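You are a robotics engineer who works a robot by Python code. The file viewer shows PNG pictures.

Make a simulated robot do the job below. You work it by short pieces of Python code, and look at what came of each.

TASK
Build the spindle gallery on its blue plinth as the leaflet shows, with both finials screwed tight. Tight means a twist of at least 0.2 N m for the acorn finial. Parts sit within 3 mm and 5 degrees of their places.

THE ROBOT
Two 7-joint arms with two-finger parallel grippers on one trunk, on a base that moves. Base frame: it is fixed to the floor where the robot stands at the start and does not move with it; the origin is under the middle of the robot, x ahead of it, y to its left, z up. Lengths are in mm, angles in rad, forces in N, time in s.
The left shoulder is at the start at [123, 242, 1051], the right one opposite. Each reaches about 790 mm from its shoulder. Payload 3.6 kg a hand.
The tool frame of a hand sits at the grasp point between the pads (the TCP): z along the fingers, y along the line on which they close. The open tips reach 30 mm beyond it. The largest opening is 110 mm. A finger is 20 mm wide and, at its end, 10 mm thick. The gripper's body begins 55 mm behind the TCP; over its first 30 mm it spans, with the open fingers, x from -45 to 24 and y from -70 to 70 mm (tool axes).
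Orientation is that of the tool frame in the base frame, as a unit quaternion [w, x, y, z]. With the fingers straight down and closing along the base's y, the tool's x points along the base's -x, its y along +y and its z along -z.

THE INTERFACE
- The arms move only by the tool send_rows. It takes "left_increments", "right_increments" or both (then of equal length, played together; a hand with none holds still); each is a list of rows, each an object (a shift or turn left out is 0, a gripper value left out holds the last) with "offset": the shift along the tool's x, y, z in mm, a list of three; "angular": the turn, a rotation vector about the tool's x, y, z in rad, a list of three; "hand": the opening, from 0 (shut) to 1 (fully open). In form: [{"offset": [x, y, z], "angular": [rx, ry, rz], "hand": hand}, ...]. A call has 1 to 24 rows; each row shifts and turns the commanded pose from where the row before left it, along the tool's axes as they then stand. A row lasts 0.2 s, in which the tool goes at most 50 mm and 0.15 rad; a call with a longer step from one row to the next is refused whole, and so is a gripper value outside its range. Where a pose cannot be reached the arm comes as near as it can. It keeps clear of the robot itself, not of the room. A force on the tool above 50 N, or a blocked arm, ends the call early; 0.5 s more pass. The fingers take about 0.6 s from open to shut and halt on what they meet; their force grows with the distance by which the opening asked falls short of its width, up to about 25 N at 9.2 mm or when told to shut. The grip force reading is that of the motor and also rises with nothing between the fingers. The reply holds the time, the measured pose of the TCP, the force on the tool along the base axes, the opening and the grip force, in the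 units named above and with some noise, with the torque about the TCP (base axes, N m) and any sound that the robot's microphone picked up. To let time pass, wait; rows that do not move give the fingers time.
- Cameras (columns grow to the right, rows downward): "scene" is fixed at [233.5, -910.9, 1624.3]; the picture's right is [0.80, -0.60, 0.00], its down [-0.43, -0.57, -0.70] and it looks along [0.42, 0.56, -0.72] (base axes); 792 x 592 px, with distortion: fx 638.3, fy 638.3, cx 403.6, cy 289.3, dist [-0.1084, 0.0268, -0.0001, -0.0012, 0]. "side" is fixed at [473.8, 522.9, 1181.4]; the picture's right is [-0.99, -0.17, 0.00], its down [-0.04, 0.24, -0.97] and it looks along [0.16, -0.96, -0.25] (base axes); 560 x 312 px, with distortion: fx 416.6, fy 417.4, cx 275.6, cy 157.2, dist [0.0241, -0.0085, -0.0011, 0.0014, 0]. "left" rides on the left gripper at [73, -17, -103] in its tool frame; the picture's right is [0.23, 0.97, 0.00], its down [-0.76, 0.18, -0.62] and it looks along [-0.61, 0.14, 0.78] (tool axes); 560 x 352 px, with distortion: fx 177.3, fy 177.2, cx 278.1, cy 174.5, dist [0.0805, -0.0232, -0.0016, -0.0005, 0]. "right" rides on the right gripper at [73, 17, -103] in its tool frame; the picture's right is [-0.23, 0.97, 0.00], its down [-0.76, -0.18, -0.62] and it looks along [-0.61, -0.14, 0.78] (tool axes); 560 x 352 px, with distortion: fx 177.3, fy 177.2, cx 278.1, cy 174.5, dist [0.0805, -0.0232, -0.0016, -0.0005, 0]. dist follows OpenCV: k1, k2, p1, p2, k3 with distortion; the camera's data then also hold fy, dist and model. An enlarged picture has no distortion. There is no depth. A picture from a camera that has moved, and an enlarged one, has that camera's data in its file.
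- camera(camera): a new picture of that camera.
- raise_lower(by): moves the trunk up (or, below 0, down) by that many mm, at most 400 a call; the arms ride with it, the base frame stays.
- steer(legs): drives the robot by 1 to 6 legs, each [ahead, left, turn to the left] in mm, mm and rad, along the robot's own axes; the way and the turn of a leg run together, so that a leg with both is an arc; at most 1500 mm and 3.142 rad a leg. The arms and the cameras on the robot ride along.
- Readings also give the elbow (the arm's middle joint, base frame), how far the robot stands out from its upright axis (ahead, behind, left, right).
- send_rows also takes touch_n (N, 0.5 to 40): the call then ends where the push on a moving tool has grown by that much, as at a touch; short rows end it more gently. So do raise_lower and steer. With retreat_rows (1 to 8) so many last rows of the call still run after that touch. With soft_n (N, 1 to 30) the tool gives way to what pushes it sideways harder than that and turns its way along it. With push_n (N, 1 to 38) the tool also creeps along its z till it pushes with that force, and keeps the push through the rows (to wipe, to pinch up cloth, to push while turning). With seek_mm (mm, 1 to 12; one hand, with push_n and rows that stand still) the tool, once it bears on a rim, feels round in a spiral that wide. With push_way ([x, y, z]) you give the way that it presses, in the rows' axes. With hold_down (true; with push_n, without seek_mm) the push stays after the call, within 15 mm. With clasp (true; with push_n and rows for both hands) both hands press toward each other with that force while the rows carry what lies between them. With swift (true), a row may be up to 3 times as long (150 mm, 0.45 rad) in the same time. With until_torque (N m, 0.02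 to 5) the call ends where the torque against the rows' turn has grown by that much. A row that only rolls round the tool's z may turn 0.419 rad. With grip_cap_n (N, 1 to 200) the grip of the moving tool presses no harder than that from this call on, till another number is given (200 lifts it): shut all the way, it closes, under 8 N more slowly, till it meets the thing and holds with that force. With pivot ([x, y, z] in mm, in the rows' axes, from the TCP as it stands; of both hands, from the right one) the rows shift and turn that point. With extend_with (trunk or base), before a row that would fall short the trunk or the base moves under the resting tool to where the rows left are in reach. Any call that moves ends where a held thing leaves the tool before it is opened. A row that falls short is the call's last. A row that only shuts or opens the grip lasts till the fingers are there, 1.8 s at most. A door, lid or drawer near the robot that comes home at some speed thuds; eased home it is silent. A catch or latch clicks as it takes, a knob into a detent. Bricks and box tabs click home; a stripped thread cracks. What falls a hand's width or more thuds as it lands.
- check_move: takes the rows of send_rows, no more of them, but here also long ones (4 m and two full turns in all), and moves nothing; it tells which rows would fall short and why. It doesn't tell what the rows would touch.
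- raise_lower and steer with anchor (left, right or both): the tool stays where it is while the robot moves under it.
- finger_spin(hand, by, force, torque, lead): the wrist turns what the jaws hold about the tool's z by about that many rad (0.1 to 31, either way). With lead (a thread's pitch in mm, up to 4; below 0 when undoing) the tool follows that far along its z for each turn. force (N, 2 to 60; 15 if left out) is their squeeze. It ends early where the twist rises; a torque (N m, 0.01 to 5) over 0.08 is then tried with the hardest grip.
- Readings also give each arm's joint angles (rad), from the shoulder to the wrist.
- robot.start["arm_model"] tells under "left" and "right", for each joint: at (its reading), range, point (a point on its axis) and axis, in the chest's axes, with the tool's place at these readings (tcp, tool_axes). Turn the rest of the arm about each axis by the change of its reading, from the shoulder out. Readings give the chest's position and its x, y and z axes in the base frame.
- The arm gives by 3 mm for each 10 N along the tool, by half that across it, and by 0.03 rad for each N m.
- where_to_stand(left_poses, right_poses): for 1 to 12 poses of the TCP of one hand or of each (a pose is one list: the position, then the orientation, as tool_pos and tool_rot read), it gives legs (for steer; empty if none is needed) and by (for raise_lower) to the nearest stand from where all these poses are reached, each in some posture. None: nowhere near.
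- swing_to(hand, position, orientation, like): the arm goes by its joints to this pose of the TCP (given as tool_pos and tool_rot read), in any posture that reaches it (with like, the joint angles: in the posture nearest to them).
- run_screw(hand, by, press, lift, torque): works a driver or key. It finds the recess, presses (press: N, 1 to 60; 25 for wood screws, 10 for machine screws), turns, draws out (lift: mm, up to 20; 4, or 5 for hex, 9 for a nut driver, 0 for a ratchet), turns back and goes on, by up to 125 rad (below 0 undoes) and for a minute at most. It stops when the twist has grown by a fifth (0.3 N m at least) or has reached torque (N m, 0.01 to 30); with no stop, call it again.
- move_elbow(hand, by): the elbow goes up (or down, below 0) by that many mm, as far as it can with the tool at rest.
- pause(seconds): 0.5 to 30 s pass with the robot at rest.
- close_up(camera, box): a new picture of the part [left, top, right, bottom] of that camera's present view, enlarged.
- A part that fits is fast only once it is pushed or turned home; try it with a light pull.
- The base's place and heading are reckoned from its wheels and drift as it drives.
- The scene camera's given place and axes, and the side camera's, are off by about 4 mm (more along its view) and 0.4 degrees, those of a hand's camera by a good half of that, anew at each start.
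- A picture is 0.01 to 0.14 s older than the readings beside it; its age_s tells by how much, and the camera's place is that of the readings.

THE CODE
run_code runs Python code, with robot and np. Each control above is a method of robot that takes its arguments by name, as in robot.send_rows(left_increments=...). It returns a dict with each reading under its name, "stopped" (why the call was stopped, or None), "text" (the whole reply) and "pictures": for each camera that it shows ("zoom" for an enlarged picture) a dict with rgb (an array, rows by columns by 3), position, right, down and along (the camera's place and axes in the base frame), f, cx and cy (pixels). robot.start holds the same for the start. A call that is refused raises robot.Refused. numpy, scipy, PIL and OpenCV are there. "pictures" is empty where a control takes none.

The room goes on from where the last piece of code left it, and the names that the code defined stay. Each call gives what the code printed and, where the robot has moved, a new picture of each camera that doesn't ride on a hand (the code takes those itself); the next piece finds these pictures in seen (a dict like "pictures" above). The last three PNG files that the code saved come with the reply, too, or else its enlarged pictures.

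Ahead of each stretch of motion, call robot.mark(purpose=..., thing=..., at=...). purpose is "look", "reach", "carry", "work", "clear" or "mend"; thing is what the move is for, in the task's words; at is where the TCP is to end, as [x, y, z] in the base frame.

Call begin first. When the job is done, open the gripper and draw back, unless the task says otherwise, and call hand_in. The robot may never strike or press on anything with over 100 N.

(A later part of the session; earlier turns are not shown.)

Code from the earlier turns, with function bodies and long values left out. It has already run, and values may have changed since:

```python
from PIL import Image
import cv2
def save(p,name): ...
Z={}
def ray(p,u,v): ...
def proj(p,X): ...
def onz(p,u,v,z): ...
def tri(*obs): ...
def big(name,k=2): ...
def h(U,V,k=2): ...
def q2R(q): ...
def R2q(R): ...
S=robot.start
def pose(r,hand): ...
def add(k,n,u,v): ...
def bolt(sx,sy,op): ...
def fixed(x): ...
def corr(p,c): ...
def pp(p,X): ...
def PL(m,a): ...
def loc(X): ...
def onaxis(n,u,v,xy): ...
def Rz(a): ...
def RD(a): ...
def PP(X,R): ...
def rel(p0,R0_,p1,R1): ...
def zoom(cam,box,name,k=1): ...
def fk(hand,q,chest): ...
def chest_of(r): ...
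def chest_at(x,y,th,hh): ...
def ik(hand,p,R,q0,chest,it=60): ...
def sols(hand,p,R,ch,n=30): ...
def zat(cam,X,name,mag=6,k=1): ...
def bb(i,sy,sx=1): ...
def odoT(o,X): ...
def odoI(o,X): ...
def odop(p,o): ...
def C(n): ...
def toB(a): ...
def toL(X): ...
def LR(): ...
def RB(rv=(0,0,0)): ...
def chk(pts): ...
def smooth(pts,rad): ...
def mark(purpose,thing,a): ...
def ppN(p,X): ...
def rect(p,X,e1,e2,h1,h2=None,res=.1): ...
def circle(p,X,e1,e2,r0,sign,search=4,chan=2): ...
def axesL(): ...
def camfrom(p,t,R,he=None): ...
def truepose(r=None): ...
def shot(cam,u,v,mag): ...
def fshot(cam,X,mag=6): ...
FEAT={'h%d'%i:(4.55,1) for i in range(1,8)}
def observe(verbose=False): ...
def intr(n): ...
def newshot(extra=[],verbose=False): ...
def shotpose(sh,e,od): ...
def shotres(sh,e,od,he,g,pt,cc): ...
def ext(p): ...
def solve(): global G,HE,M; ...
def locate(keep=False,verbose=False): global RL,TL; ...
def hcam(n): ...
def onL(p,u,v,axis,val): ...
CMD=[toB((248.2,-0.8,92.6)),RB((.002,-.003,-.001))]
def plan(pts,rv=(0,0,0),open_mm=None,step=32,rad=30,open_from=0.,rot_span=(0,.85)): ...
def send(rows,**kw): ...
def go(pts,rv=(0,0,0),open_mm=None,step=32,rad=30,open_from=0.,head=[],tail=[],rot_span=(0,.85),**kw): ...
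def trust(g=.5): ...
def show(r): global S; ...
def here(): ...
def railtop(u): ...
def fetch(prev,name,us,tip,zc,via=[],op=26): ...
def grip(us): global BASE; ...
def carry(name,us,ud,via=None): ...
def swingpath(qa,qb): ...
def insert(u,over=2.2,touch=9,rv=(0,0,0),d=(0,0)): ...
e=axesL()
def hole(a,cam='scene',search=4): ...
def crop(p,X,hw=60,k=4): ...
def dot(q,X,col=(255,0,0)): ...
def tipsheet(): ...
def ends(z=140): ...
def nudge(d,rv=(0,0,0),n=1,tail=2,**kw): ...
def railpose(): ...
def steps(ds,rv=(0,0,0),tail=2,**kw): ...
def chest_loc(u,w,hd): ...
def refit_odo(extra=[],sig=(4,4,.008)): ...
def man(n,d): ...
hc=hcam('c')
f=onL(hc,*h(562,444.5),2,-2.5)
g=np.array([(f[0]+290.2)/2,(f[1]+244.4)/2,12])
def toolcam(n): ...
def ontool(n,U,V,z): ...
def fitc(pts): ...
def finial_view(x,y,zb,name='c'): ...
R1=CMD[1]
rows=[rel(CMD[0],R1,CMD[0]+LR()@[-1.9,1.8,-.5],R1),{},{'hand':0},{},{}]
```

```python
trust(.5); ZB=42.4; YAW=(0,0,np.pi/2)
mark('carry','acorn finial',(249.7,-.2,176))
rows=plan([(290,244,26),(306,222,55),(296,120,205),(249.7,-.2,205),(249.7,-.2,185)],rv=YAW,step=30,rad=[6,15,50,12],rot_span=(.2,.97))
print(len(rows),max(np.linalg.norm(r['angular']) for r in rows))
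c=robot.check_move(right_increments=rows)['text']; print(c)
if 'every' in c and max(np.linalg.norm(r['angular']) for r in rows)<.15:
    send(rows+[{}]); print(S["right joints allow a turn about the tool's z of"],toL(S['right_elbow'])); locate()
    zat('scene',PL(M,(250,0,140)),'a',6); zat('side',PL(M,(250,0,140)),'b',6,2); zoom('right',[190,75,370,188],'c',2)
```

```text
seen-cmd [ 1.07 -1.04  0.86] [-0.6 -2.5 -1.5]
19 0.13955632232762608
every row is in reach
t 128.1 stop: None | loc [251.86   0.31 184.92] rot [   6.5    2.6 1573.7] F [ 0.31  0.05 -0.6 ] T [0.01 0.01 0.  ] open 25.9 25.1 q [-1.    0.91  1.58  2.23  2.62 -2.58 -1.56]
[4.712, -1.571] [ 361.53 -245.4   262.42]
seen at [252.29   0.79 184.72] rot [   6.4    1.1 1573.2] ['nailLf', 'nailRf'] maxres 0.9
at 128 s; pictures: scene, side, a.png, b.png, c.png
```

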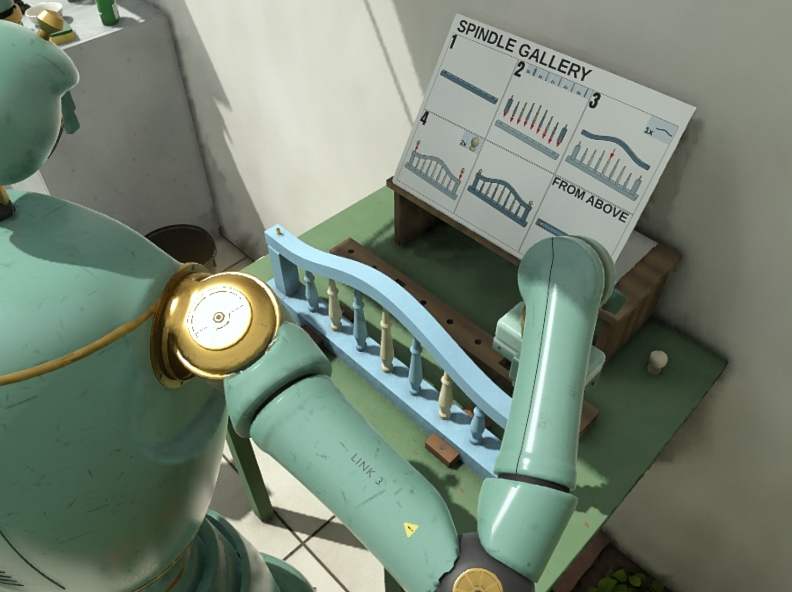

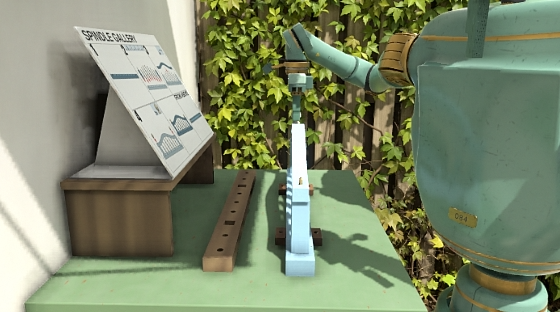

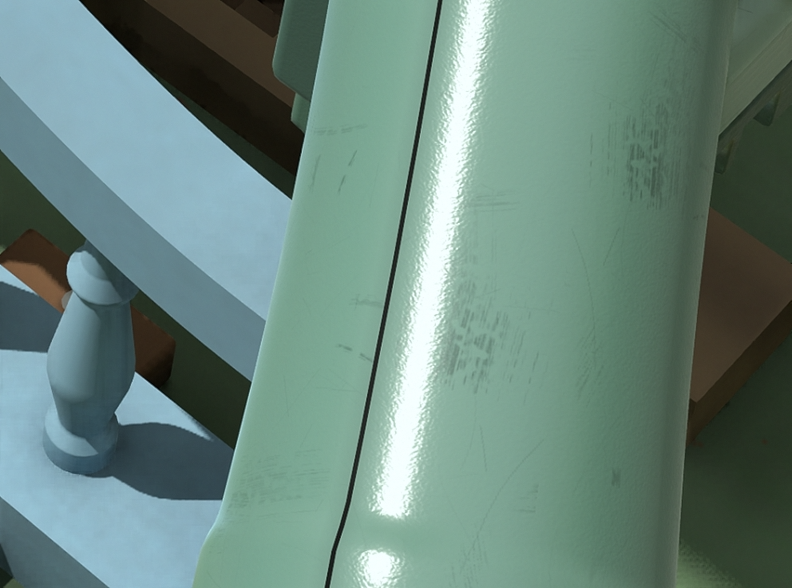

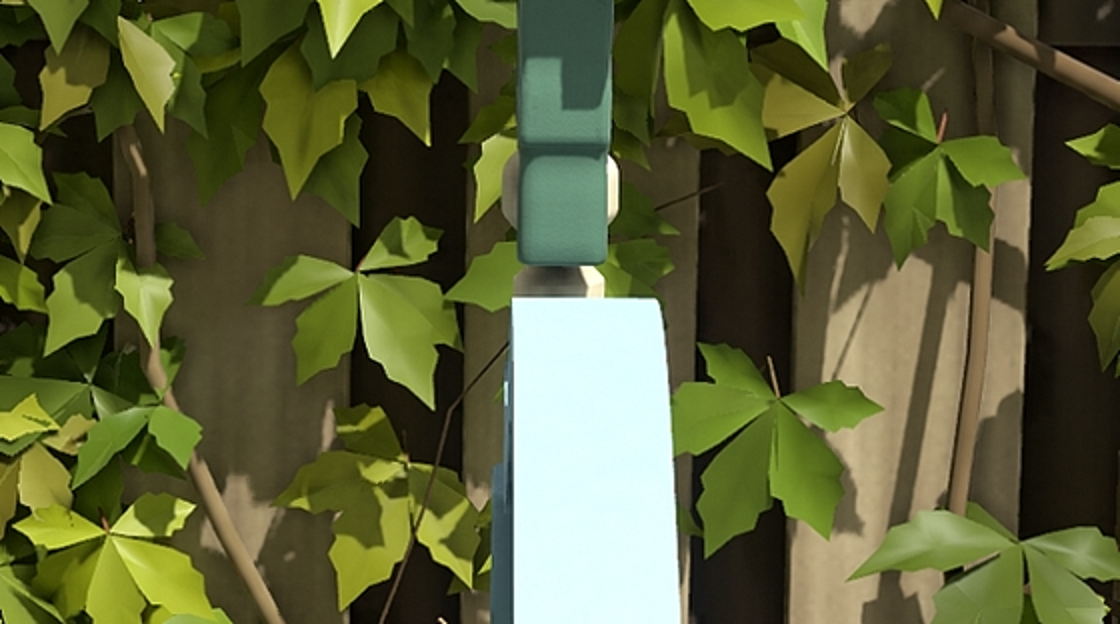

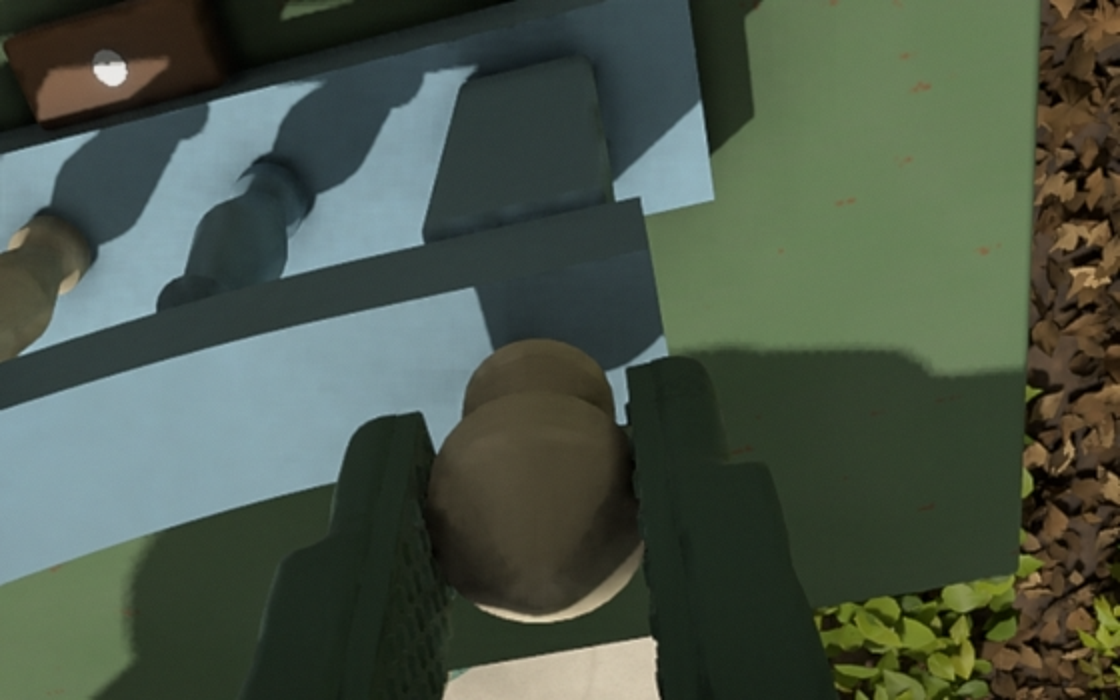

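```python
hc=hcam('c'); print('rail corner low',onL(hc,*h(640,198),2,100),'top',onL(hc,*h(649,249),2,124),'edge',onL(hc,*h(473,287),2,124),onL(hc,*h(335,484),2,124.3),'plinth',onL(hc,*h(714,199),2,0))
print('finial w (side)',onL(C('b'),*h(561.5,190),0,252),onL(C('b'),*h(559,290),0,252))
print('earlier stud',[onL(hcam('r9'),0,0,2,0)][:0])
print(robot.check_move(right_increments=[{'offset':[0,0,12]}]+[{'angular':[0,0,.4]}]*11)['text'])
zat('side',PL(M,(250,-30,300)),'b',3.2,2); finial_view(0,0,ZB)
```

```text
rail corner low [271.64  13.   100.  ] top [271.6   13.33 124.  ] edge [244.43  13.44 124.  ] [212.14 -15.1  124.3 ] plinth [290.22 -24.84   0.  ]
finial w (side) [252.     0.23 169.27] [252.     0.5  145.07]
earlier stud []
every row is in reach
at 128 s; pictures: scene, side, b.png, c.png
```

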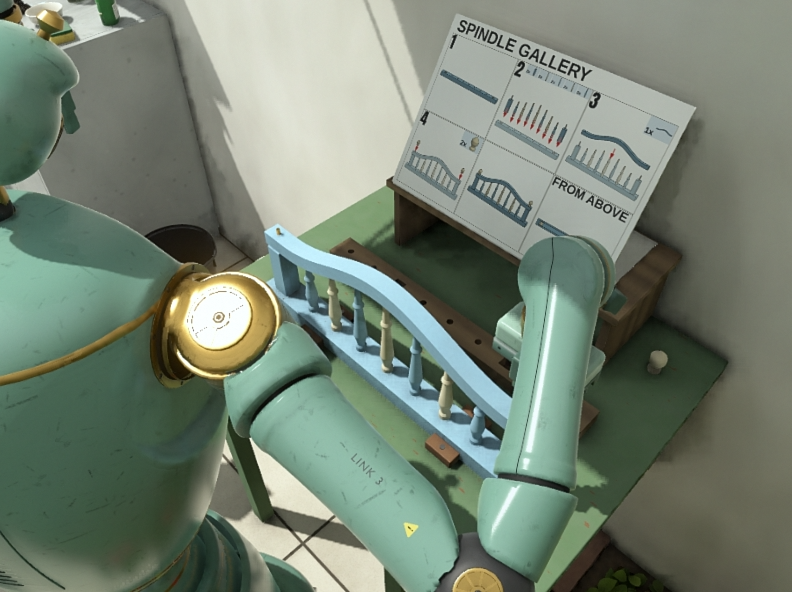

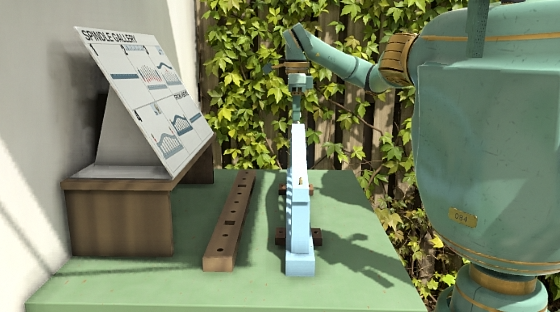

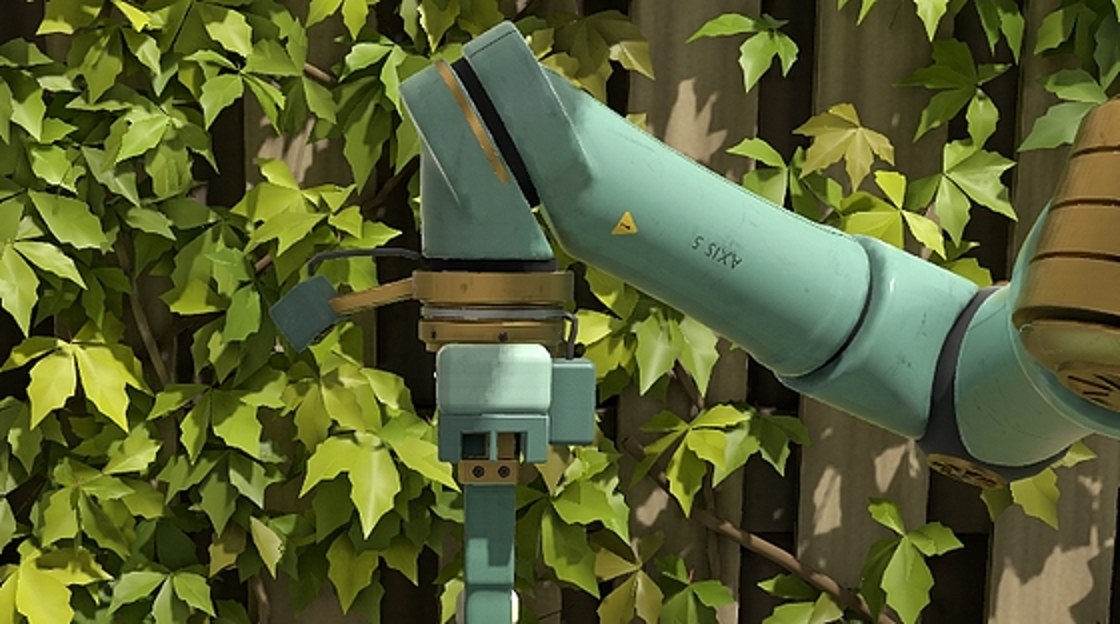

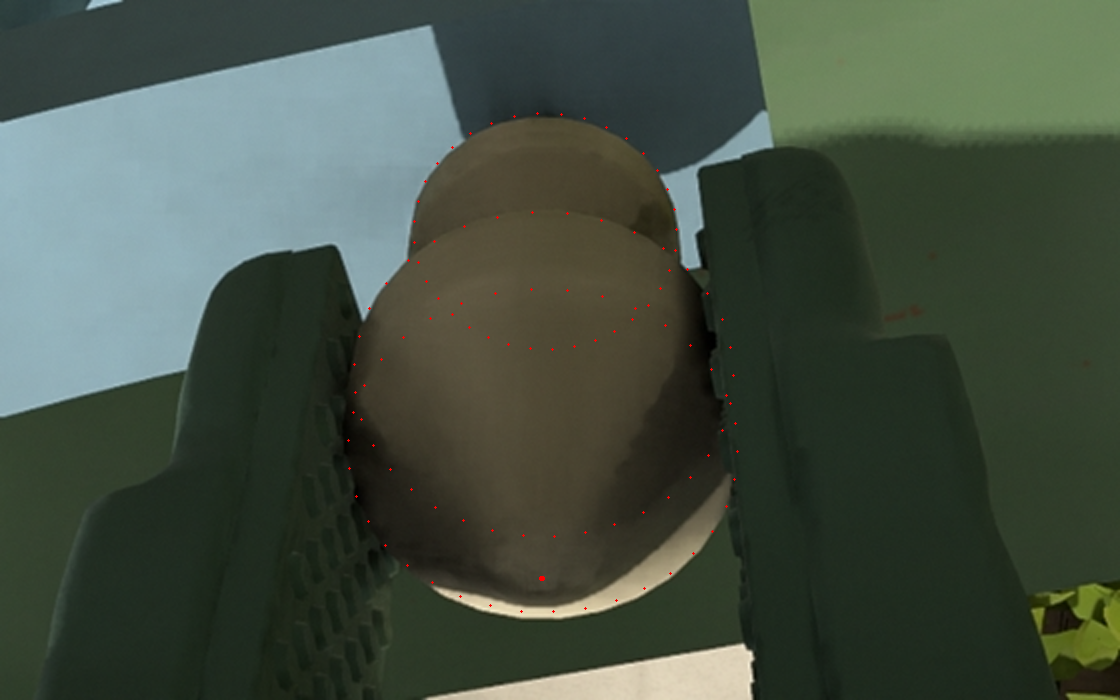

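```python
trust(.75)
go([(249.7,-.2,181.5)],rv=YAW,step=4,tail=[{}]); locate()
d=np.array([249.7,-.2])-(TL+RL@[0,0,ZB])[:2]; print(d)
if np.abs(d).max()<1.6:
    steps([(d[0]*.5,d[1]*.5,-1.5)]+[(0,0,-1.5)]*6,touch_n=2.5); locate(); print('base',TL+RL@[0,0,ZB])
zoom('right',[190,75,370,188],'c',2)
```

```text
seen-cmd [ 2.59  0.99 -0.28] [3.4 4.8 2.4]
t 129.0 stop: None | loc [250.21  -1.76 183.12] rot [  -3.1    0.2 1571.7] F [ 0.23 -0.44 -0.4 ] T [0.02 0.02 0.  ] open 25.9 25.0 q [-1.    0.91  1.57  2.24  2.62 -2.58 -1.55]
seen at [250.54  -0.88 182.77] rot [  -3.1   -2.  1572.8] ['nailLf', 'nailRf'] maxres 1.5
[-0.98  0.71]
t 130.6 stop: stopped in row 6 (right hand): the force on the tool changed by as much as was asked; the commanded pose now lies on the row's line, as far along as the tool got | loc [250.17  -0.74 175.72] rot [  -3.1    0.2 1571.7] F [ 0.42 -0.57  0.  ] T [ 0.01  0.02 -0.01] open 25.9 25.1 q [-0.99  0.9   1.54  2.24  2.59 -2.57 -1.56]
{'stopped in row 6 (right hand)': "the force on the tool changed by as much as was asked; the commanded pose now lies on the row's line, as far along as the tool got"}
seen at [250.49  -0.28 175.96] rot [  -0.8    1.  1572.4] ['nailLf', 'nailRf'] maxres 1.0
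base [250.48  -0.33 133.56]
at 131 s; pictures: scene, side, c.png
```

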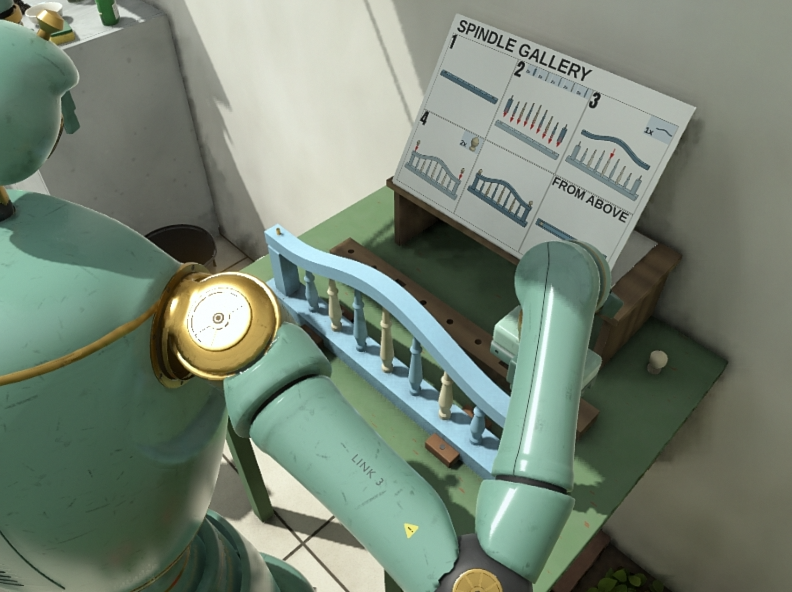

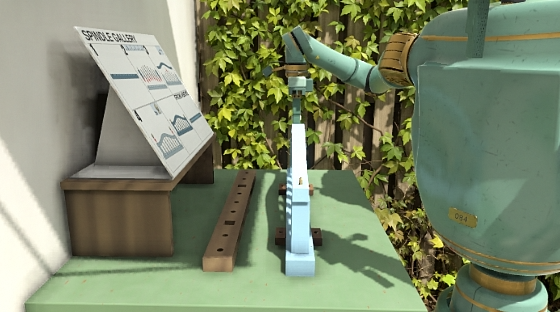

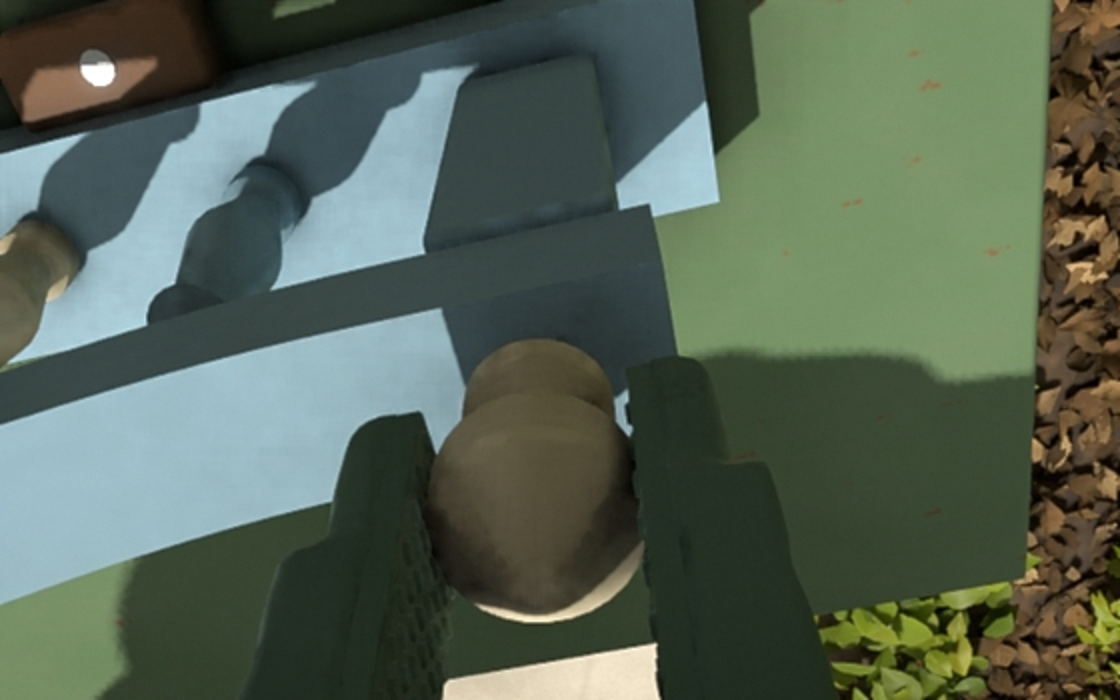

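```python
mark('work','acorn finial',(249.7,-.2,166.4))
r=send([{'angular':[0,0,-.33]}]*4+[{'angular':[0,0,.355]}]*8+[{},{}],push_n=3); print(r['text'][:200])
locate(); print('base',TL+RL@[0,0,ZB],S["right joints allow a turn about the tool's z of"])
zat('side',PL(M,(250,-30,270)),'b',3.2,2); zoom('right',[190,75,370,188],'c',2)
```

```text
t 133.6 stop: None | loc [249.59   0.06 170.92] rot [ 1.5  1.3 49.7] F [-0.37  0.31  2.68] T [-0.03  0.04  0.02] open 25.9 25.3 q [-1.18  0.89  1.6   2.24  2.41 -2.27 -0.27]
time_s: 133.6
left_tool_pos: [277.2, 22.5, 1198.8]
left_tool_rot: [0.001, -0.342, 0.94, -0.001]
left_force: [-0.5, -0.1, 1.0]
left_mean force: [0.4, -0.35, 0.2]
left_torque: [0.01, 0.0, -0.03]
left_op
seen at [249.56  -0.27 169.5 ] rot [ 2.   1.  49.8] ['si', 'si', 'si', 'si'] maxres 2.4
base [249.51  -0.19 127.1 ] [3.142, -3.142]
at 134 s; pictures: scene, side, b.png, c.png
```

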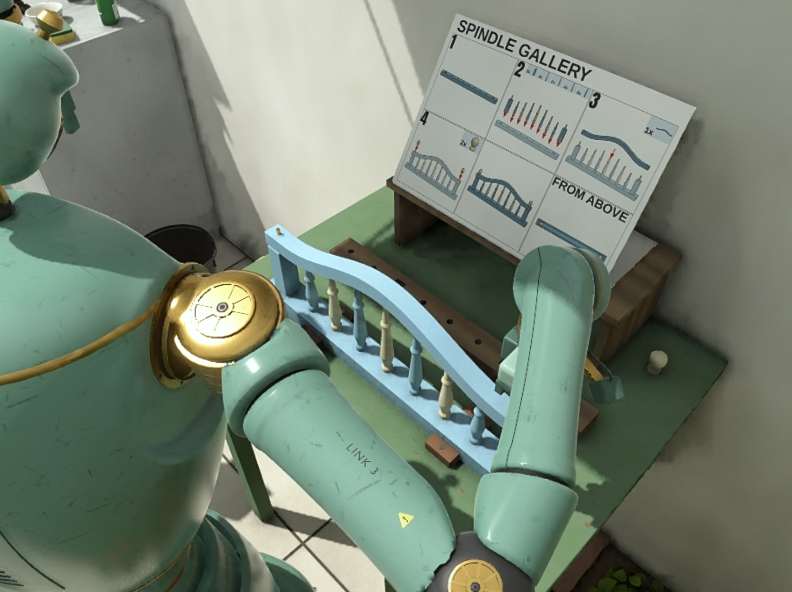

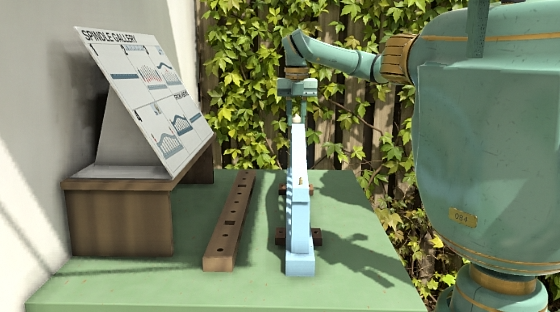

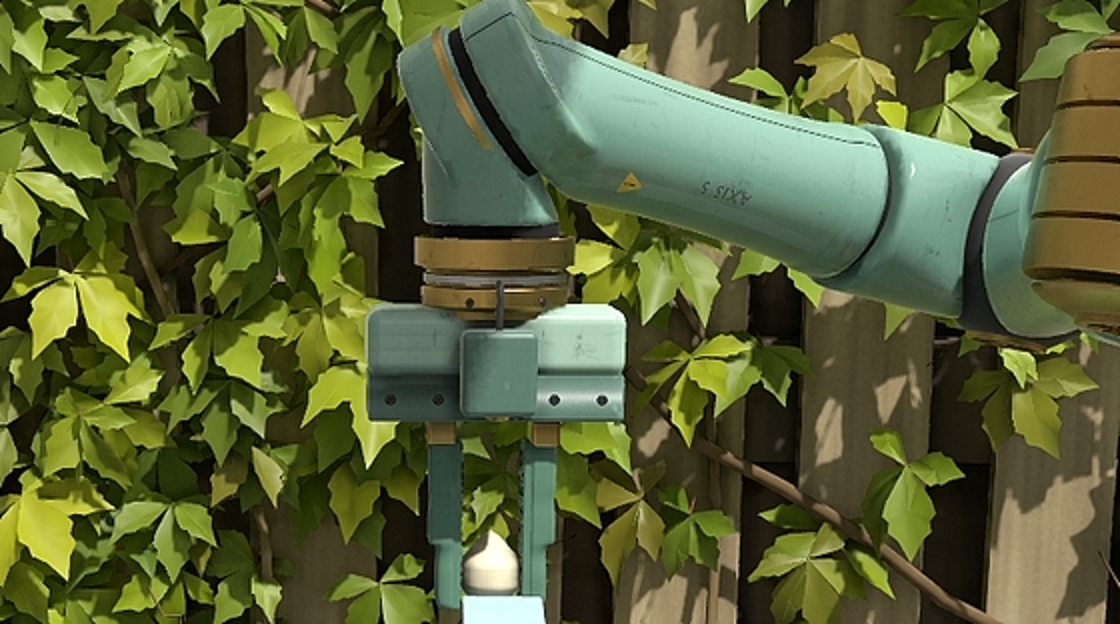

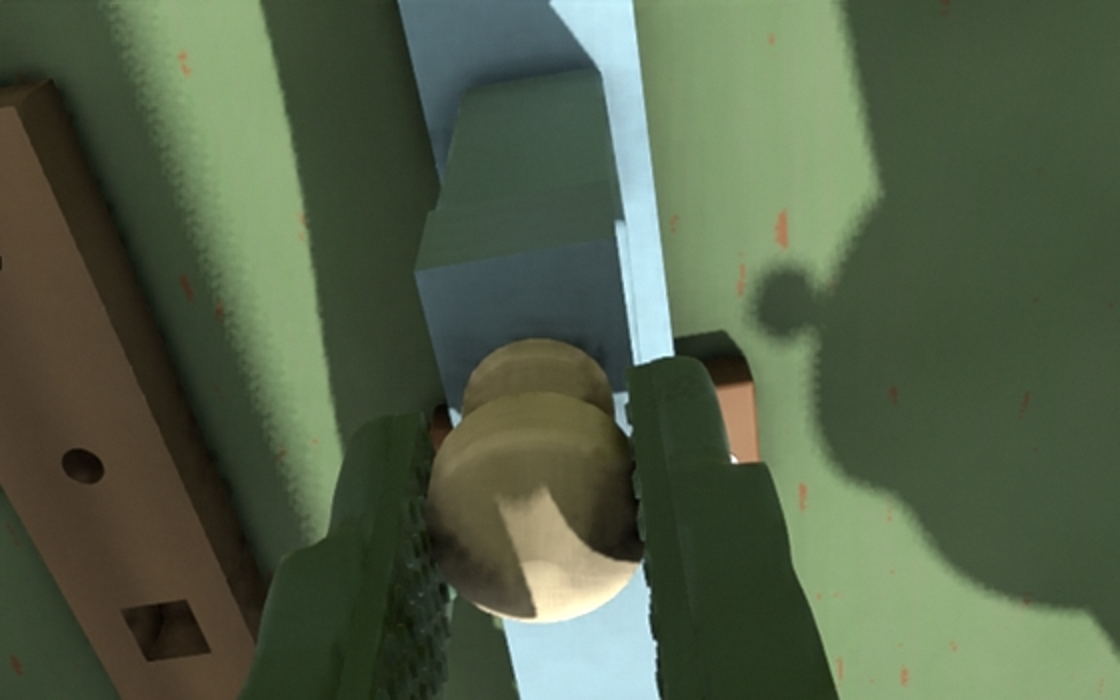

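```python
CMD[:]=pose(S,'right')
send([{'hand':36/110}]+[{'angular':[0,0,-.39]}]*7)
r=robot.finger_spin(hand='right',by=3.0,force=15,torque=.3,lead=1); show(r); CMD[:]=pose(S,'right'); print(r['text'][:300]); print(S.get("right joints allow a turn about the tool's z of"))
zat('side',PL(M,(250,0,160)),'b',6,2); zoom('right',[190,75,370,188],'c',2)
```

```text
t 135.9 stop: None | loc [250.29   0.66 167.82] rot [  -4.     0.3 2787.4] F [ 1.02  0.04 -0.5 ] T [ 0.02 -0.03 -0.01] open 36.0 0.0 q [-0.89  0.88  1.47  2.24  2.62 -2.67 -2.71]
t 141.4 stop: None | loc [250.21   0.16 167.42] rot [  -3.    -2.6 -213.8] F [-0.21 -0.2   0.3 ] T [0.   0.02 0.  ] open 41.5 0.0 q [-1.18  0.89  1.59  2.24  2.4  -2.28  0.  ]
{'fingers rolled': 3.002, 'strokes': 2}
time_s: 141.4
left_tool_pos: [277.3, 22.3, 1199.0]
left_tool_rot: [0.0, -0.342, 0.94, 0.0]
left_force: [0.3, -0.8, 0.8]
left_mean force: [0.51, -0.07, 0.07]
left_torque: [0.0, 0.01, -0.02]
left_opening: 110.0
left_grasp_force: 0.0
left_joint angles: [2.564, 0.826, -1.723, 2.039, -1.614, 2.143, -2.65
None
at 141 s; pictures: scene, side, b.png, c.png
```

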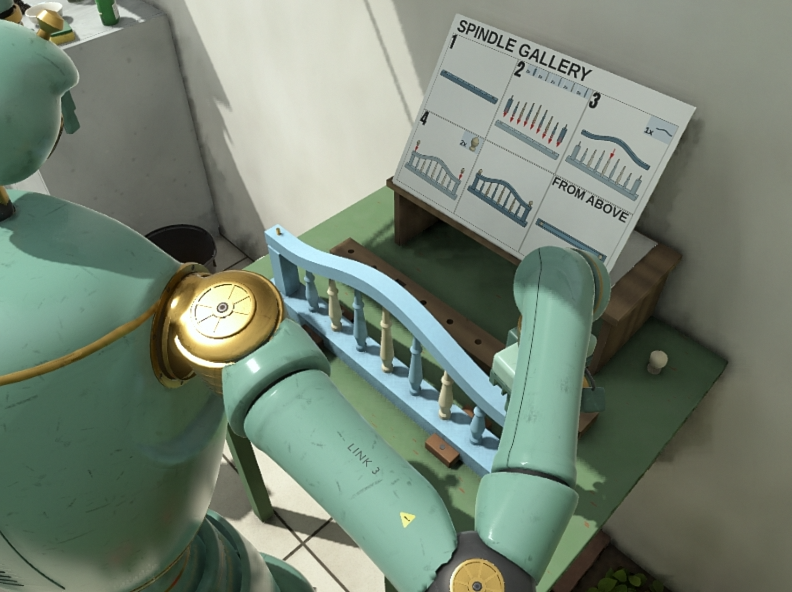

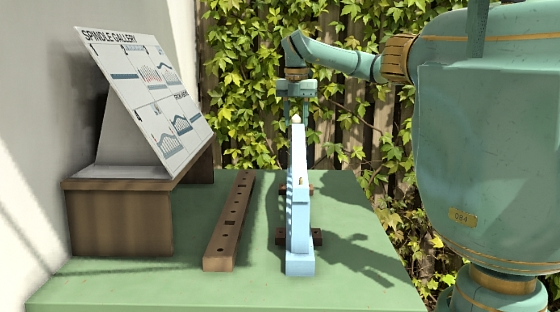

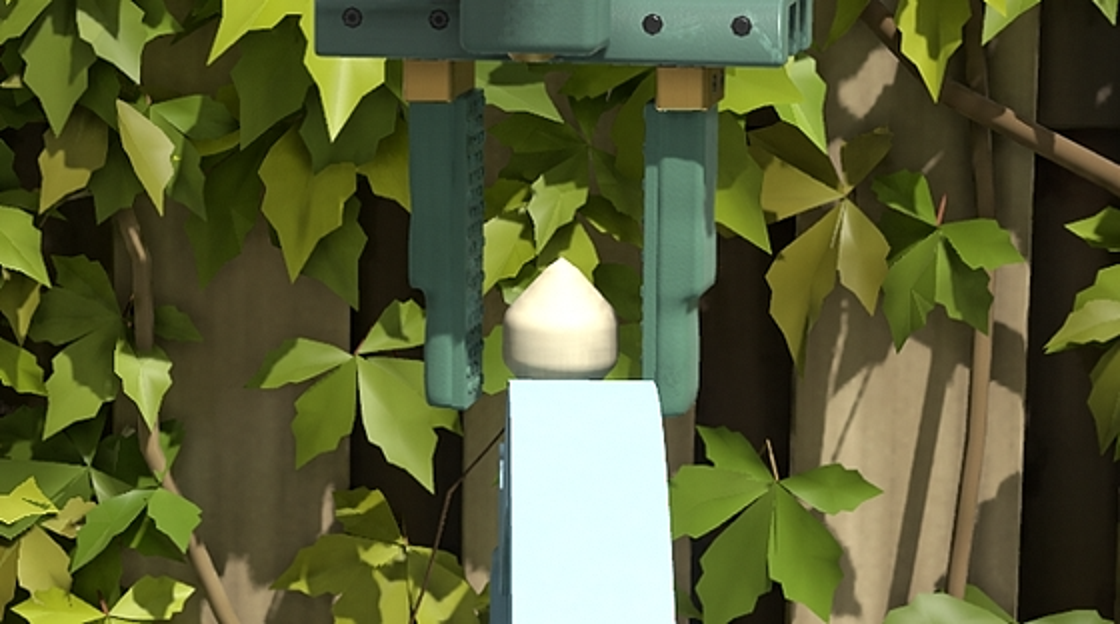

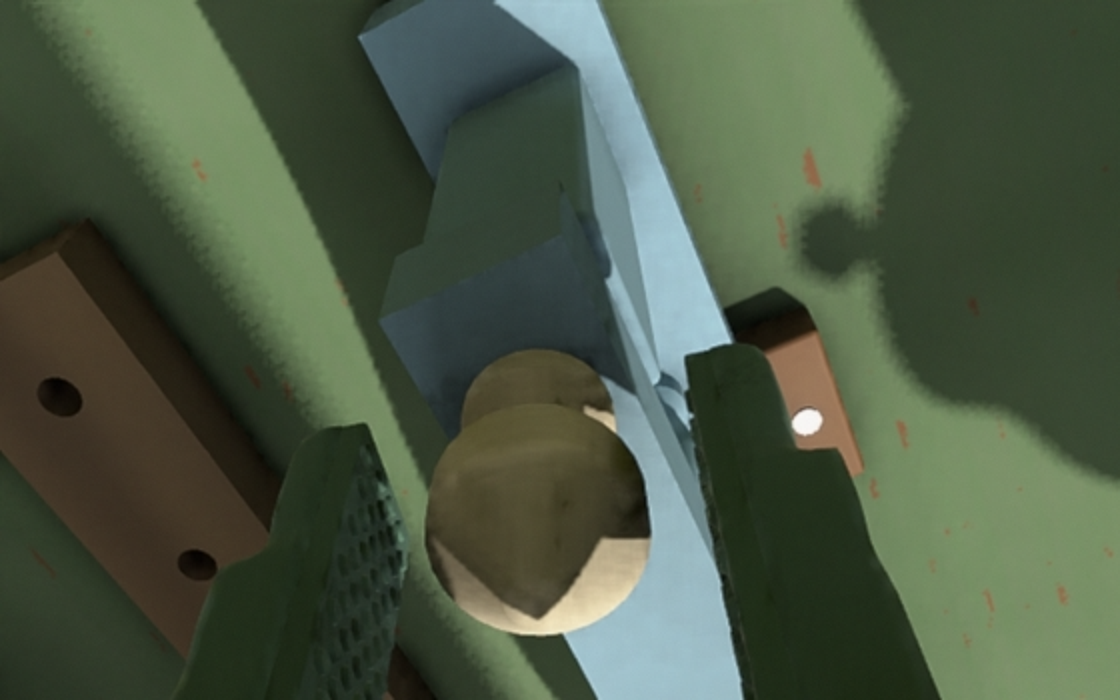

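```python
print('apex',onL(C('b'),*h(561,257),0,250))
def apex(u):
    p=fshot('side',PL(M,(u,0,165))); return rect(p,PL(M,(u,0,168)),-e[1],-e[2],12,10,.1)
def stroke(back=3.0,fwd=3.0,lead=1.,cap=10,ut=.1):
    n=int(np.ceil(back/.41)); m=int(np.ceil(fwd/.38))
    if back: send([{'hand':36/110}]*(S['right_opening']<33)+[{'angular':[0,0,-back/n],'hand':36/110}]*n)
    return send([{'hand':0}]+[{'angular':[0,0,fwd/m],'offset':[0,0,lead*fwd/m/2/np.pi]}]*m,grip_cap_n=cap,until_torque=ut)
ims=[apex(250)]
for i in range(2):
    r=stroke(); ims.append(apex(250))
    if r['stopped']: break
im=np.hstack(ims); im[80,::4]=(255,0,0); Image.fromarray(im).resize((im.shape[1]*3//2,im.shape[0]*3//2)).save('b.png')
```

```text
apex [250.     0.1  173.32]
t 143.5 stop: None | loc [249.93   0.92 167.42] rot [   0.3    4.  2784.6] F [ 1.06 -0.98  0.1 ] T [ 0.03  0.04 -0.02] open 35.9 0.0 q [-0.9   0.89  1.47  2.24  2.61 -2.65 -2.72]
t 146.7 stop: None | loc [249.29   0.71 166.72] rot [  -5.7    0.4 -218.1] F [ 0.91 -0.65  4.5 ] T [-0.1  -0.03  0.  ] open 26.6 9.5 q [-1.09  0.89  1.55  2.24  2.45 -2.38  0.07]
t 149.6 stop: None | loc [249.39   0.09 166.42] rot [  -4.     0.3 2787.4] F [1.   0.55 0.  ] T [ 0.03 -0.   -0.01] open 35.7 0.1 q [-0.89  0.89  1.46  2.24  2.62 -2.67 -2.72]
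t 152.5 stop: None | loc [249.16  -0.08 166.22] rot [  -0.2   -2.8 -216.6] F [ 0.74 -0.42  1.2 ] T [-0.04 -0.01  0.03] open 26.4 9.3 q [-1.09  0.89  1.55  2.24  2.44 -2.37  0.07]
at 152 s; pictures: scene, side, b.png
```

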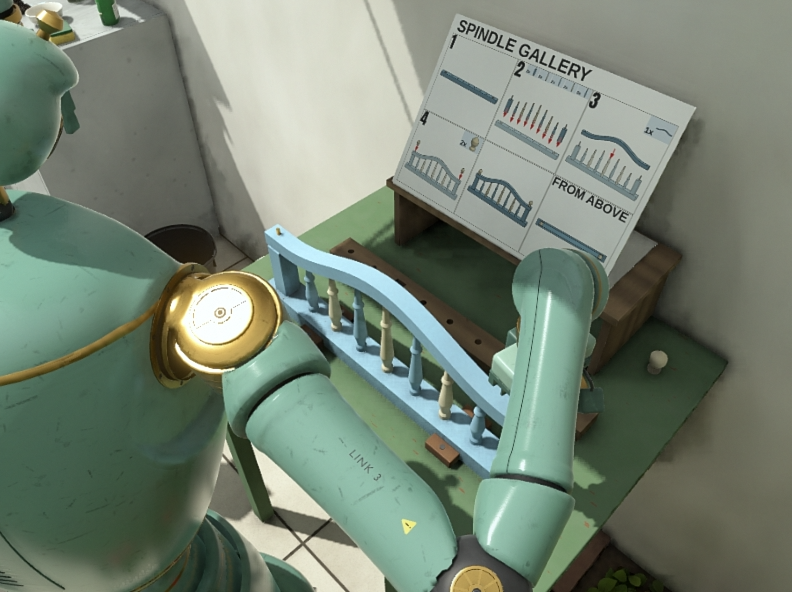

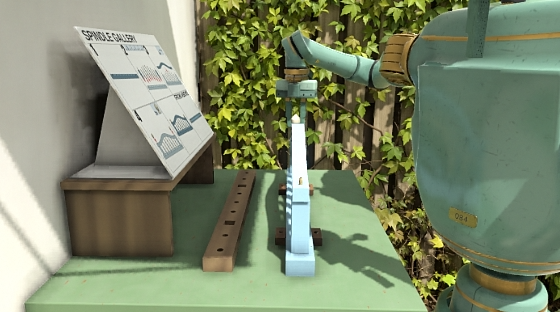

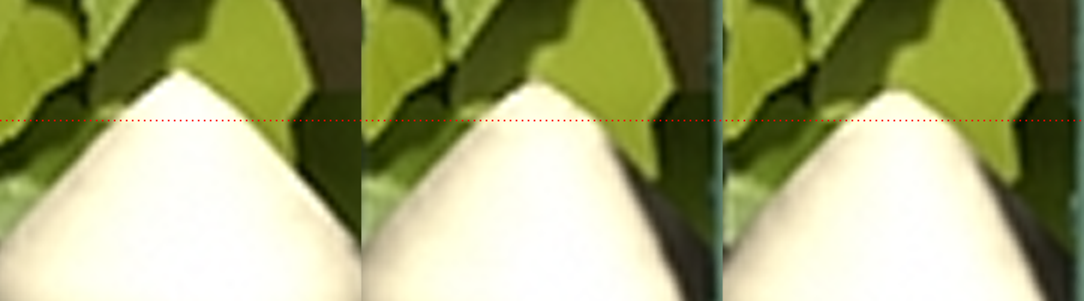

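```python
ims=ims[-1:]
for i in range(4):
    r=stroke(lead=1.3); ims.append(apex(250))
    if r['stopped']: break
def sheet(): 
    im=np.hstack(ims); im[80,::4]=(255,0,0); Image.fromarray(im).save('b.png')
sheet(); zoom('right',[190,75,370,188],'c',2)
```

```text
t 155.0 stop: None | loc [248.84  -0.23 163.32] rot [  -1.8    2.2 2787.4] F [ 0.17 -0.23  0.2 ] T [ 0.01  0.01 -0.01] open 35.6 0.0 q [-0.86  0.88  1.45  2.24  2.63 -2.7  -2.69]
t 157.6 stop: None | loc [248.9   -0.44 163.22] rot [  -1.5   -1.3 -216.6] F [-0.47 -0.43  1.  ] T [-0.01  0.03  0.05] open 26.7 9.1 q [-1.09  0.89  1.54  2.24  2.43 -2.36  0.06]
t 160.1 stop: None | loc [248.46  -0.07 162.92] rot [  -1.5    6.1 2788.9] F [0.44 0.84 1.1 ] T [-0.01  0.   -0.01] open 37.6 0.1 q [-0.87  0.88  1.45  2.24  2.62 -2.68 -2.71]
t 163.2 stop: None | loc [248.75  -2.04 163.12] rot [  -1.7   -4.1 -220.9] F [ 0.97 -0.26  0.6 ] T [0.04 0.01 0.03] open 26.5 8.7 q [-1.09  0.89  1.54  2.24  2.43 -2.37  0.07]
t 165.8 stop: None | loc [249.42  -1.64 162.72] rot [  -6.5   -5.5 2784.6] F [-0.38  0.77 -0.4 ] T [ 0.03 -0.   -0.02] open 35.5 0.0 q [-0.86  0.88  1.45  2.24  2.62 -2.69 -2.69]
t 168.5 stop: None | loc [249.07  -1.28 162.62] rot [  -3.    -2.6 -216.6] F [ 0.44 -1.08  1.1 ] T [-0.03 -0.01  0.02] open 26.5 8.9 q [-1.09  0.89  1.54  2.24  2.43 -2.36  0.06]
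t 170.8 stop: None | loc [248.74  -0.21 162.82] rot [  -5.8    2.5 2787.4] F [-0.1   0.02 -0.3 ] T [ 0.01  0.01 -0.03] open 36.4 0.1 q [-0.89  0.88  1.45  2.24  2.59 -2.64 -2.74]
t 173.4 stop: None | loc [250.14  -0.94 160.62] rot [  -2.8    0.2 -220.9] F [ 0.42 -1.18  0.4 ] T [-0.    0.04  0.02] open 26.6 9.5 q [-1.08  0.89  1.53  2.24  2.43 -2.37  0.07]
at 173 s; pictures: scene, side, b.png, c.png
```

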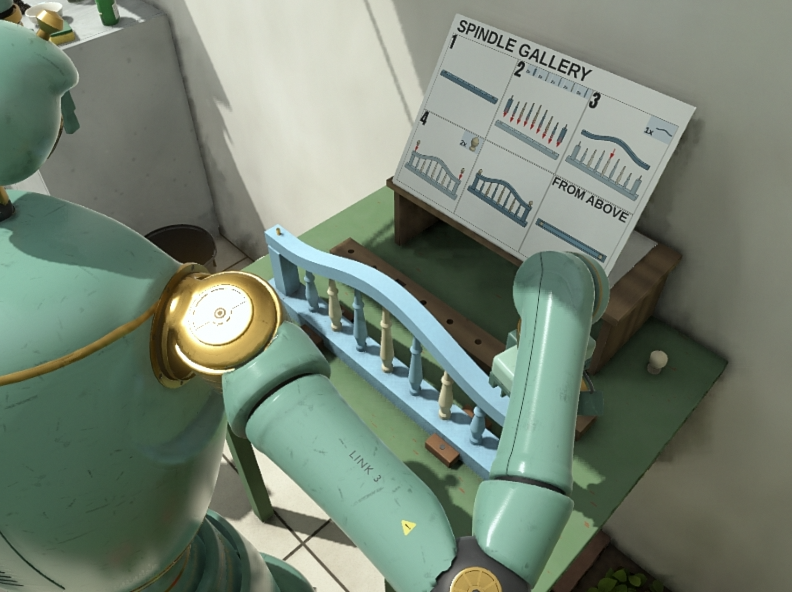

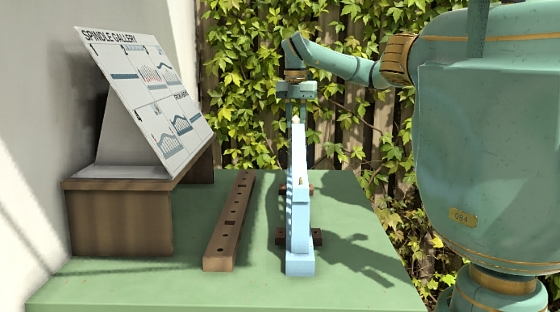

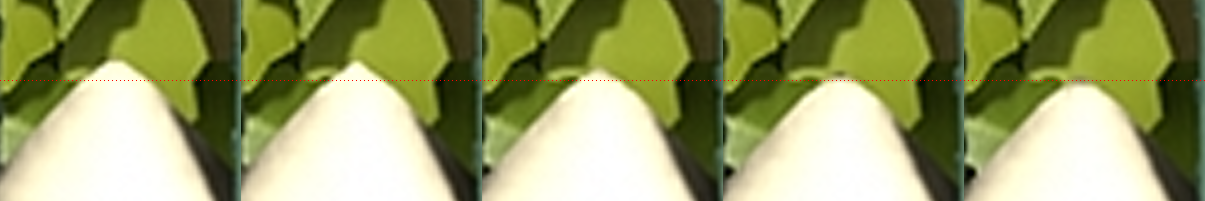

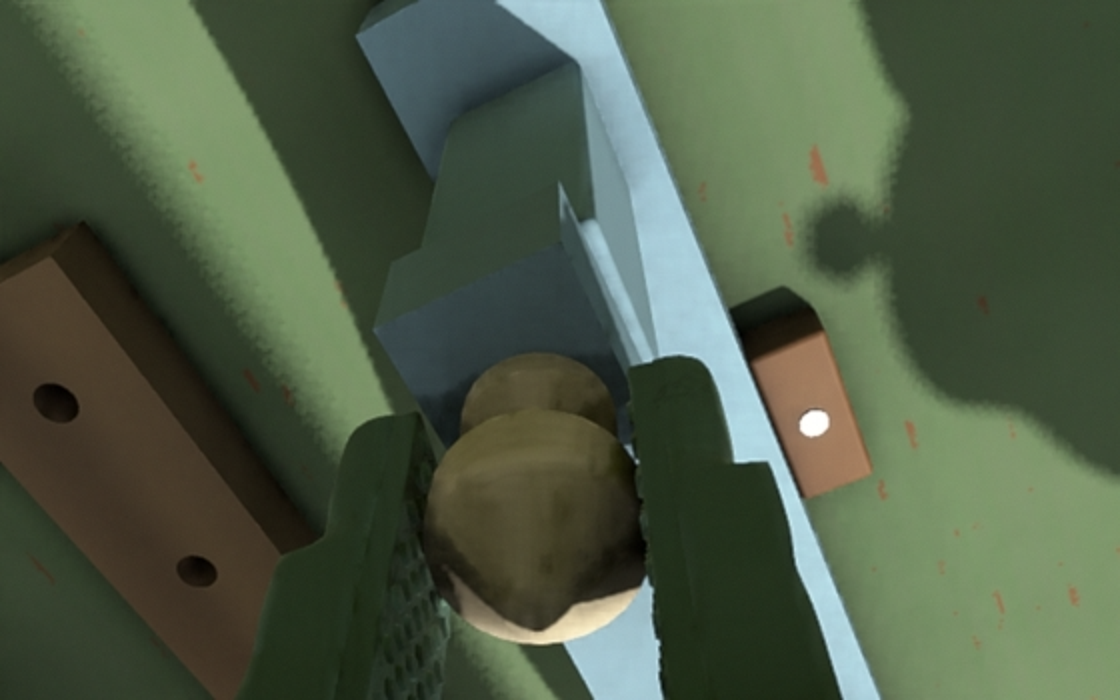

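```python
ims=ims[-1:]
for i in range(2):
    r=stroke(lead=0.); ims.append(apex(250))
    if r['stopped']: break
sheet()
```

```text
t 175.9 stop: None | loc [248.03  -0.2  160.62] rot [  -5.8    2.5 2791.8] F [-0.33 -0.15  0.3 ] T [-0.   -0.02 -0.01] open 35.7 0.1 q [-0.87  0.88  1.45  2.24  2.6  -2.67 -2.71]
t 178.8 stop: stopped in row 9 (right hand): the torque grew by the amount asked; the commanded pose is now the measured one | loc [248.55  -0.08 160.62] rot [-4.3 -1.1 83.8] F [ 0.6 -0.7  0.1] T [-0.04  0.01 -0.07] open 26.7 9.8 q [-1.08  0.89  1.53  2.24  2.44 -2.37 -0.24]
{'stopped in row 9 (right hand)': 'the torque grew by the amount asked; the commanded pose is now the measured one'}
at 179 s; pictures: scene, side, b.png
```

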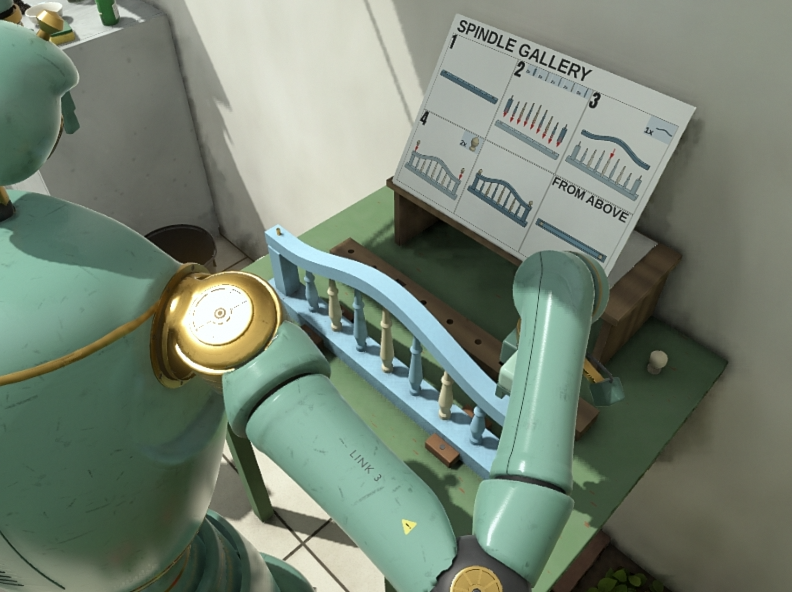

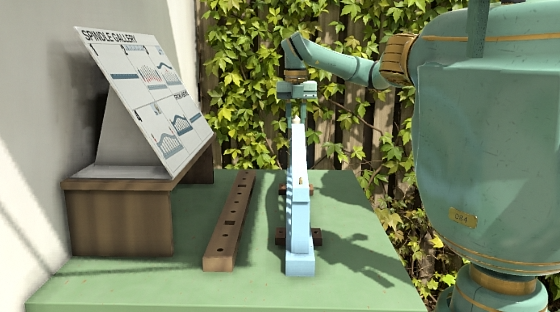

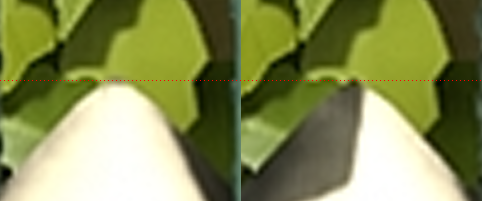

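```python
r=send([{'hand':0},{}]+[{'angular':[0,0,.02]}]*5+[{},{}],grip_cap_n=200,until_torque=.36)
for i in range(4):
    if r['stopped'] or r['right_torque'][2]>.28: break
    r=send([{'angular':[0,0,.025]}]*4+[{},{}],until_torque=max(.05,.33-r['right_torque'][2]))
zoom('right',[190,75,370,188],'c',2)
```

```text
t 181.5 stop: None | loc [248.91   0.27 161.72] rot [-1.5 -1.3 -4.3] F [ 1.4  -0.27  1.09] T [ 0.1  -0.06  0.12] open 25.9 24.5 q [-1.05  0.89  1.52  2.24  2.45 -2.4  -0.12]
t 184.6 stop: None | loc [250.54   0.92 162.82] rot [  -4.6   -3.9 -103.5] F [ 0.3  -0.85  0.05] T [-0.14 -0.04  0.14] open 25.9 23.8 q [-1.08  0.89  1.54  2.24  2.44 -2.37 -0.04]
t 187.1 stop: None | loc [250.37   0.54 163.32] rot [  -4.3   -1.1 -202.5] F [ 0.38 -0.77  0.32] T [ 0.03 -0.01  0.18] open 26.1 23.7 q [-1.06  0.89  1.52  2.24  2.45 -2.4   0.07]
t 188.8 stop: None | loc [250.59   0.61 162.92] rot [  -5.7    0.4 -300.2] F [-0.37 -0.41  0.52] T [-0.02  0.    0.19] open 26.2 24.2 q [-1.08  0.89  1.53  2.24  2.43 -2.37  0.15]
t 190.2 stop: None | loc [250.69   0.59 163.02] rot [  -4.1    1.8 -406.6] F [ 0.13 -0.27  0.03] T [0.   0.01 0.14] open 26.2 24.0 q [-1.03  0.89  1.51  2.24  2.46 -2.43  0.3 ]
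at 190 s; pictures: scene, side, c.png
```

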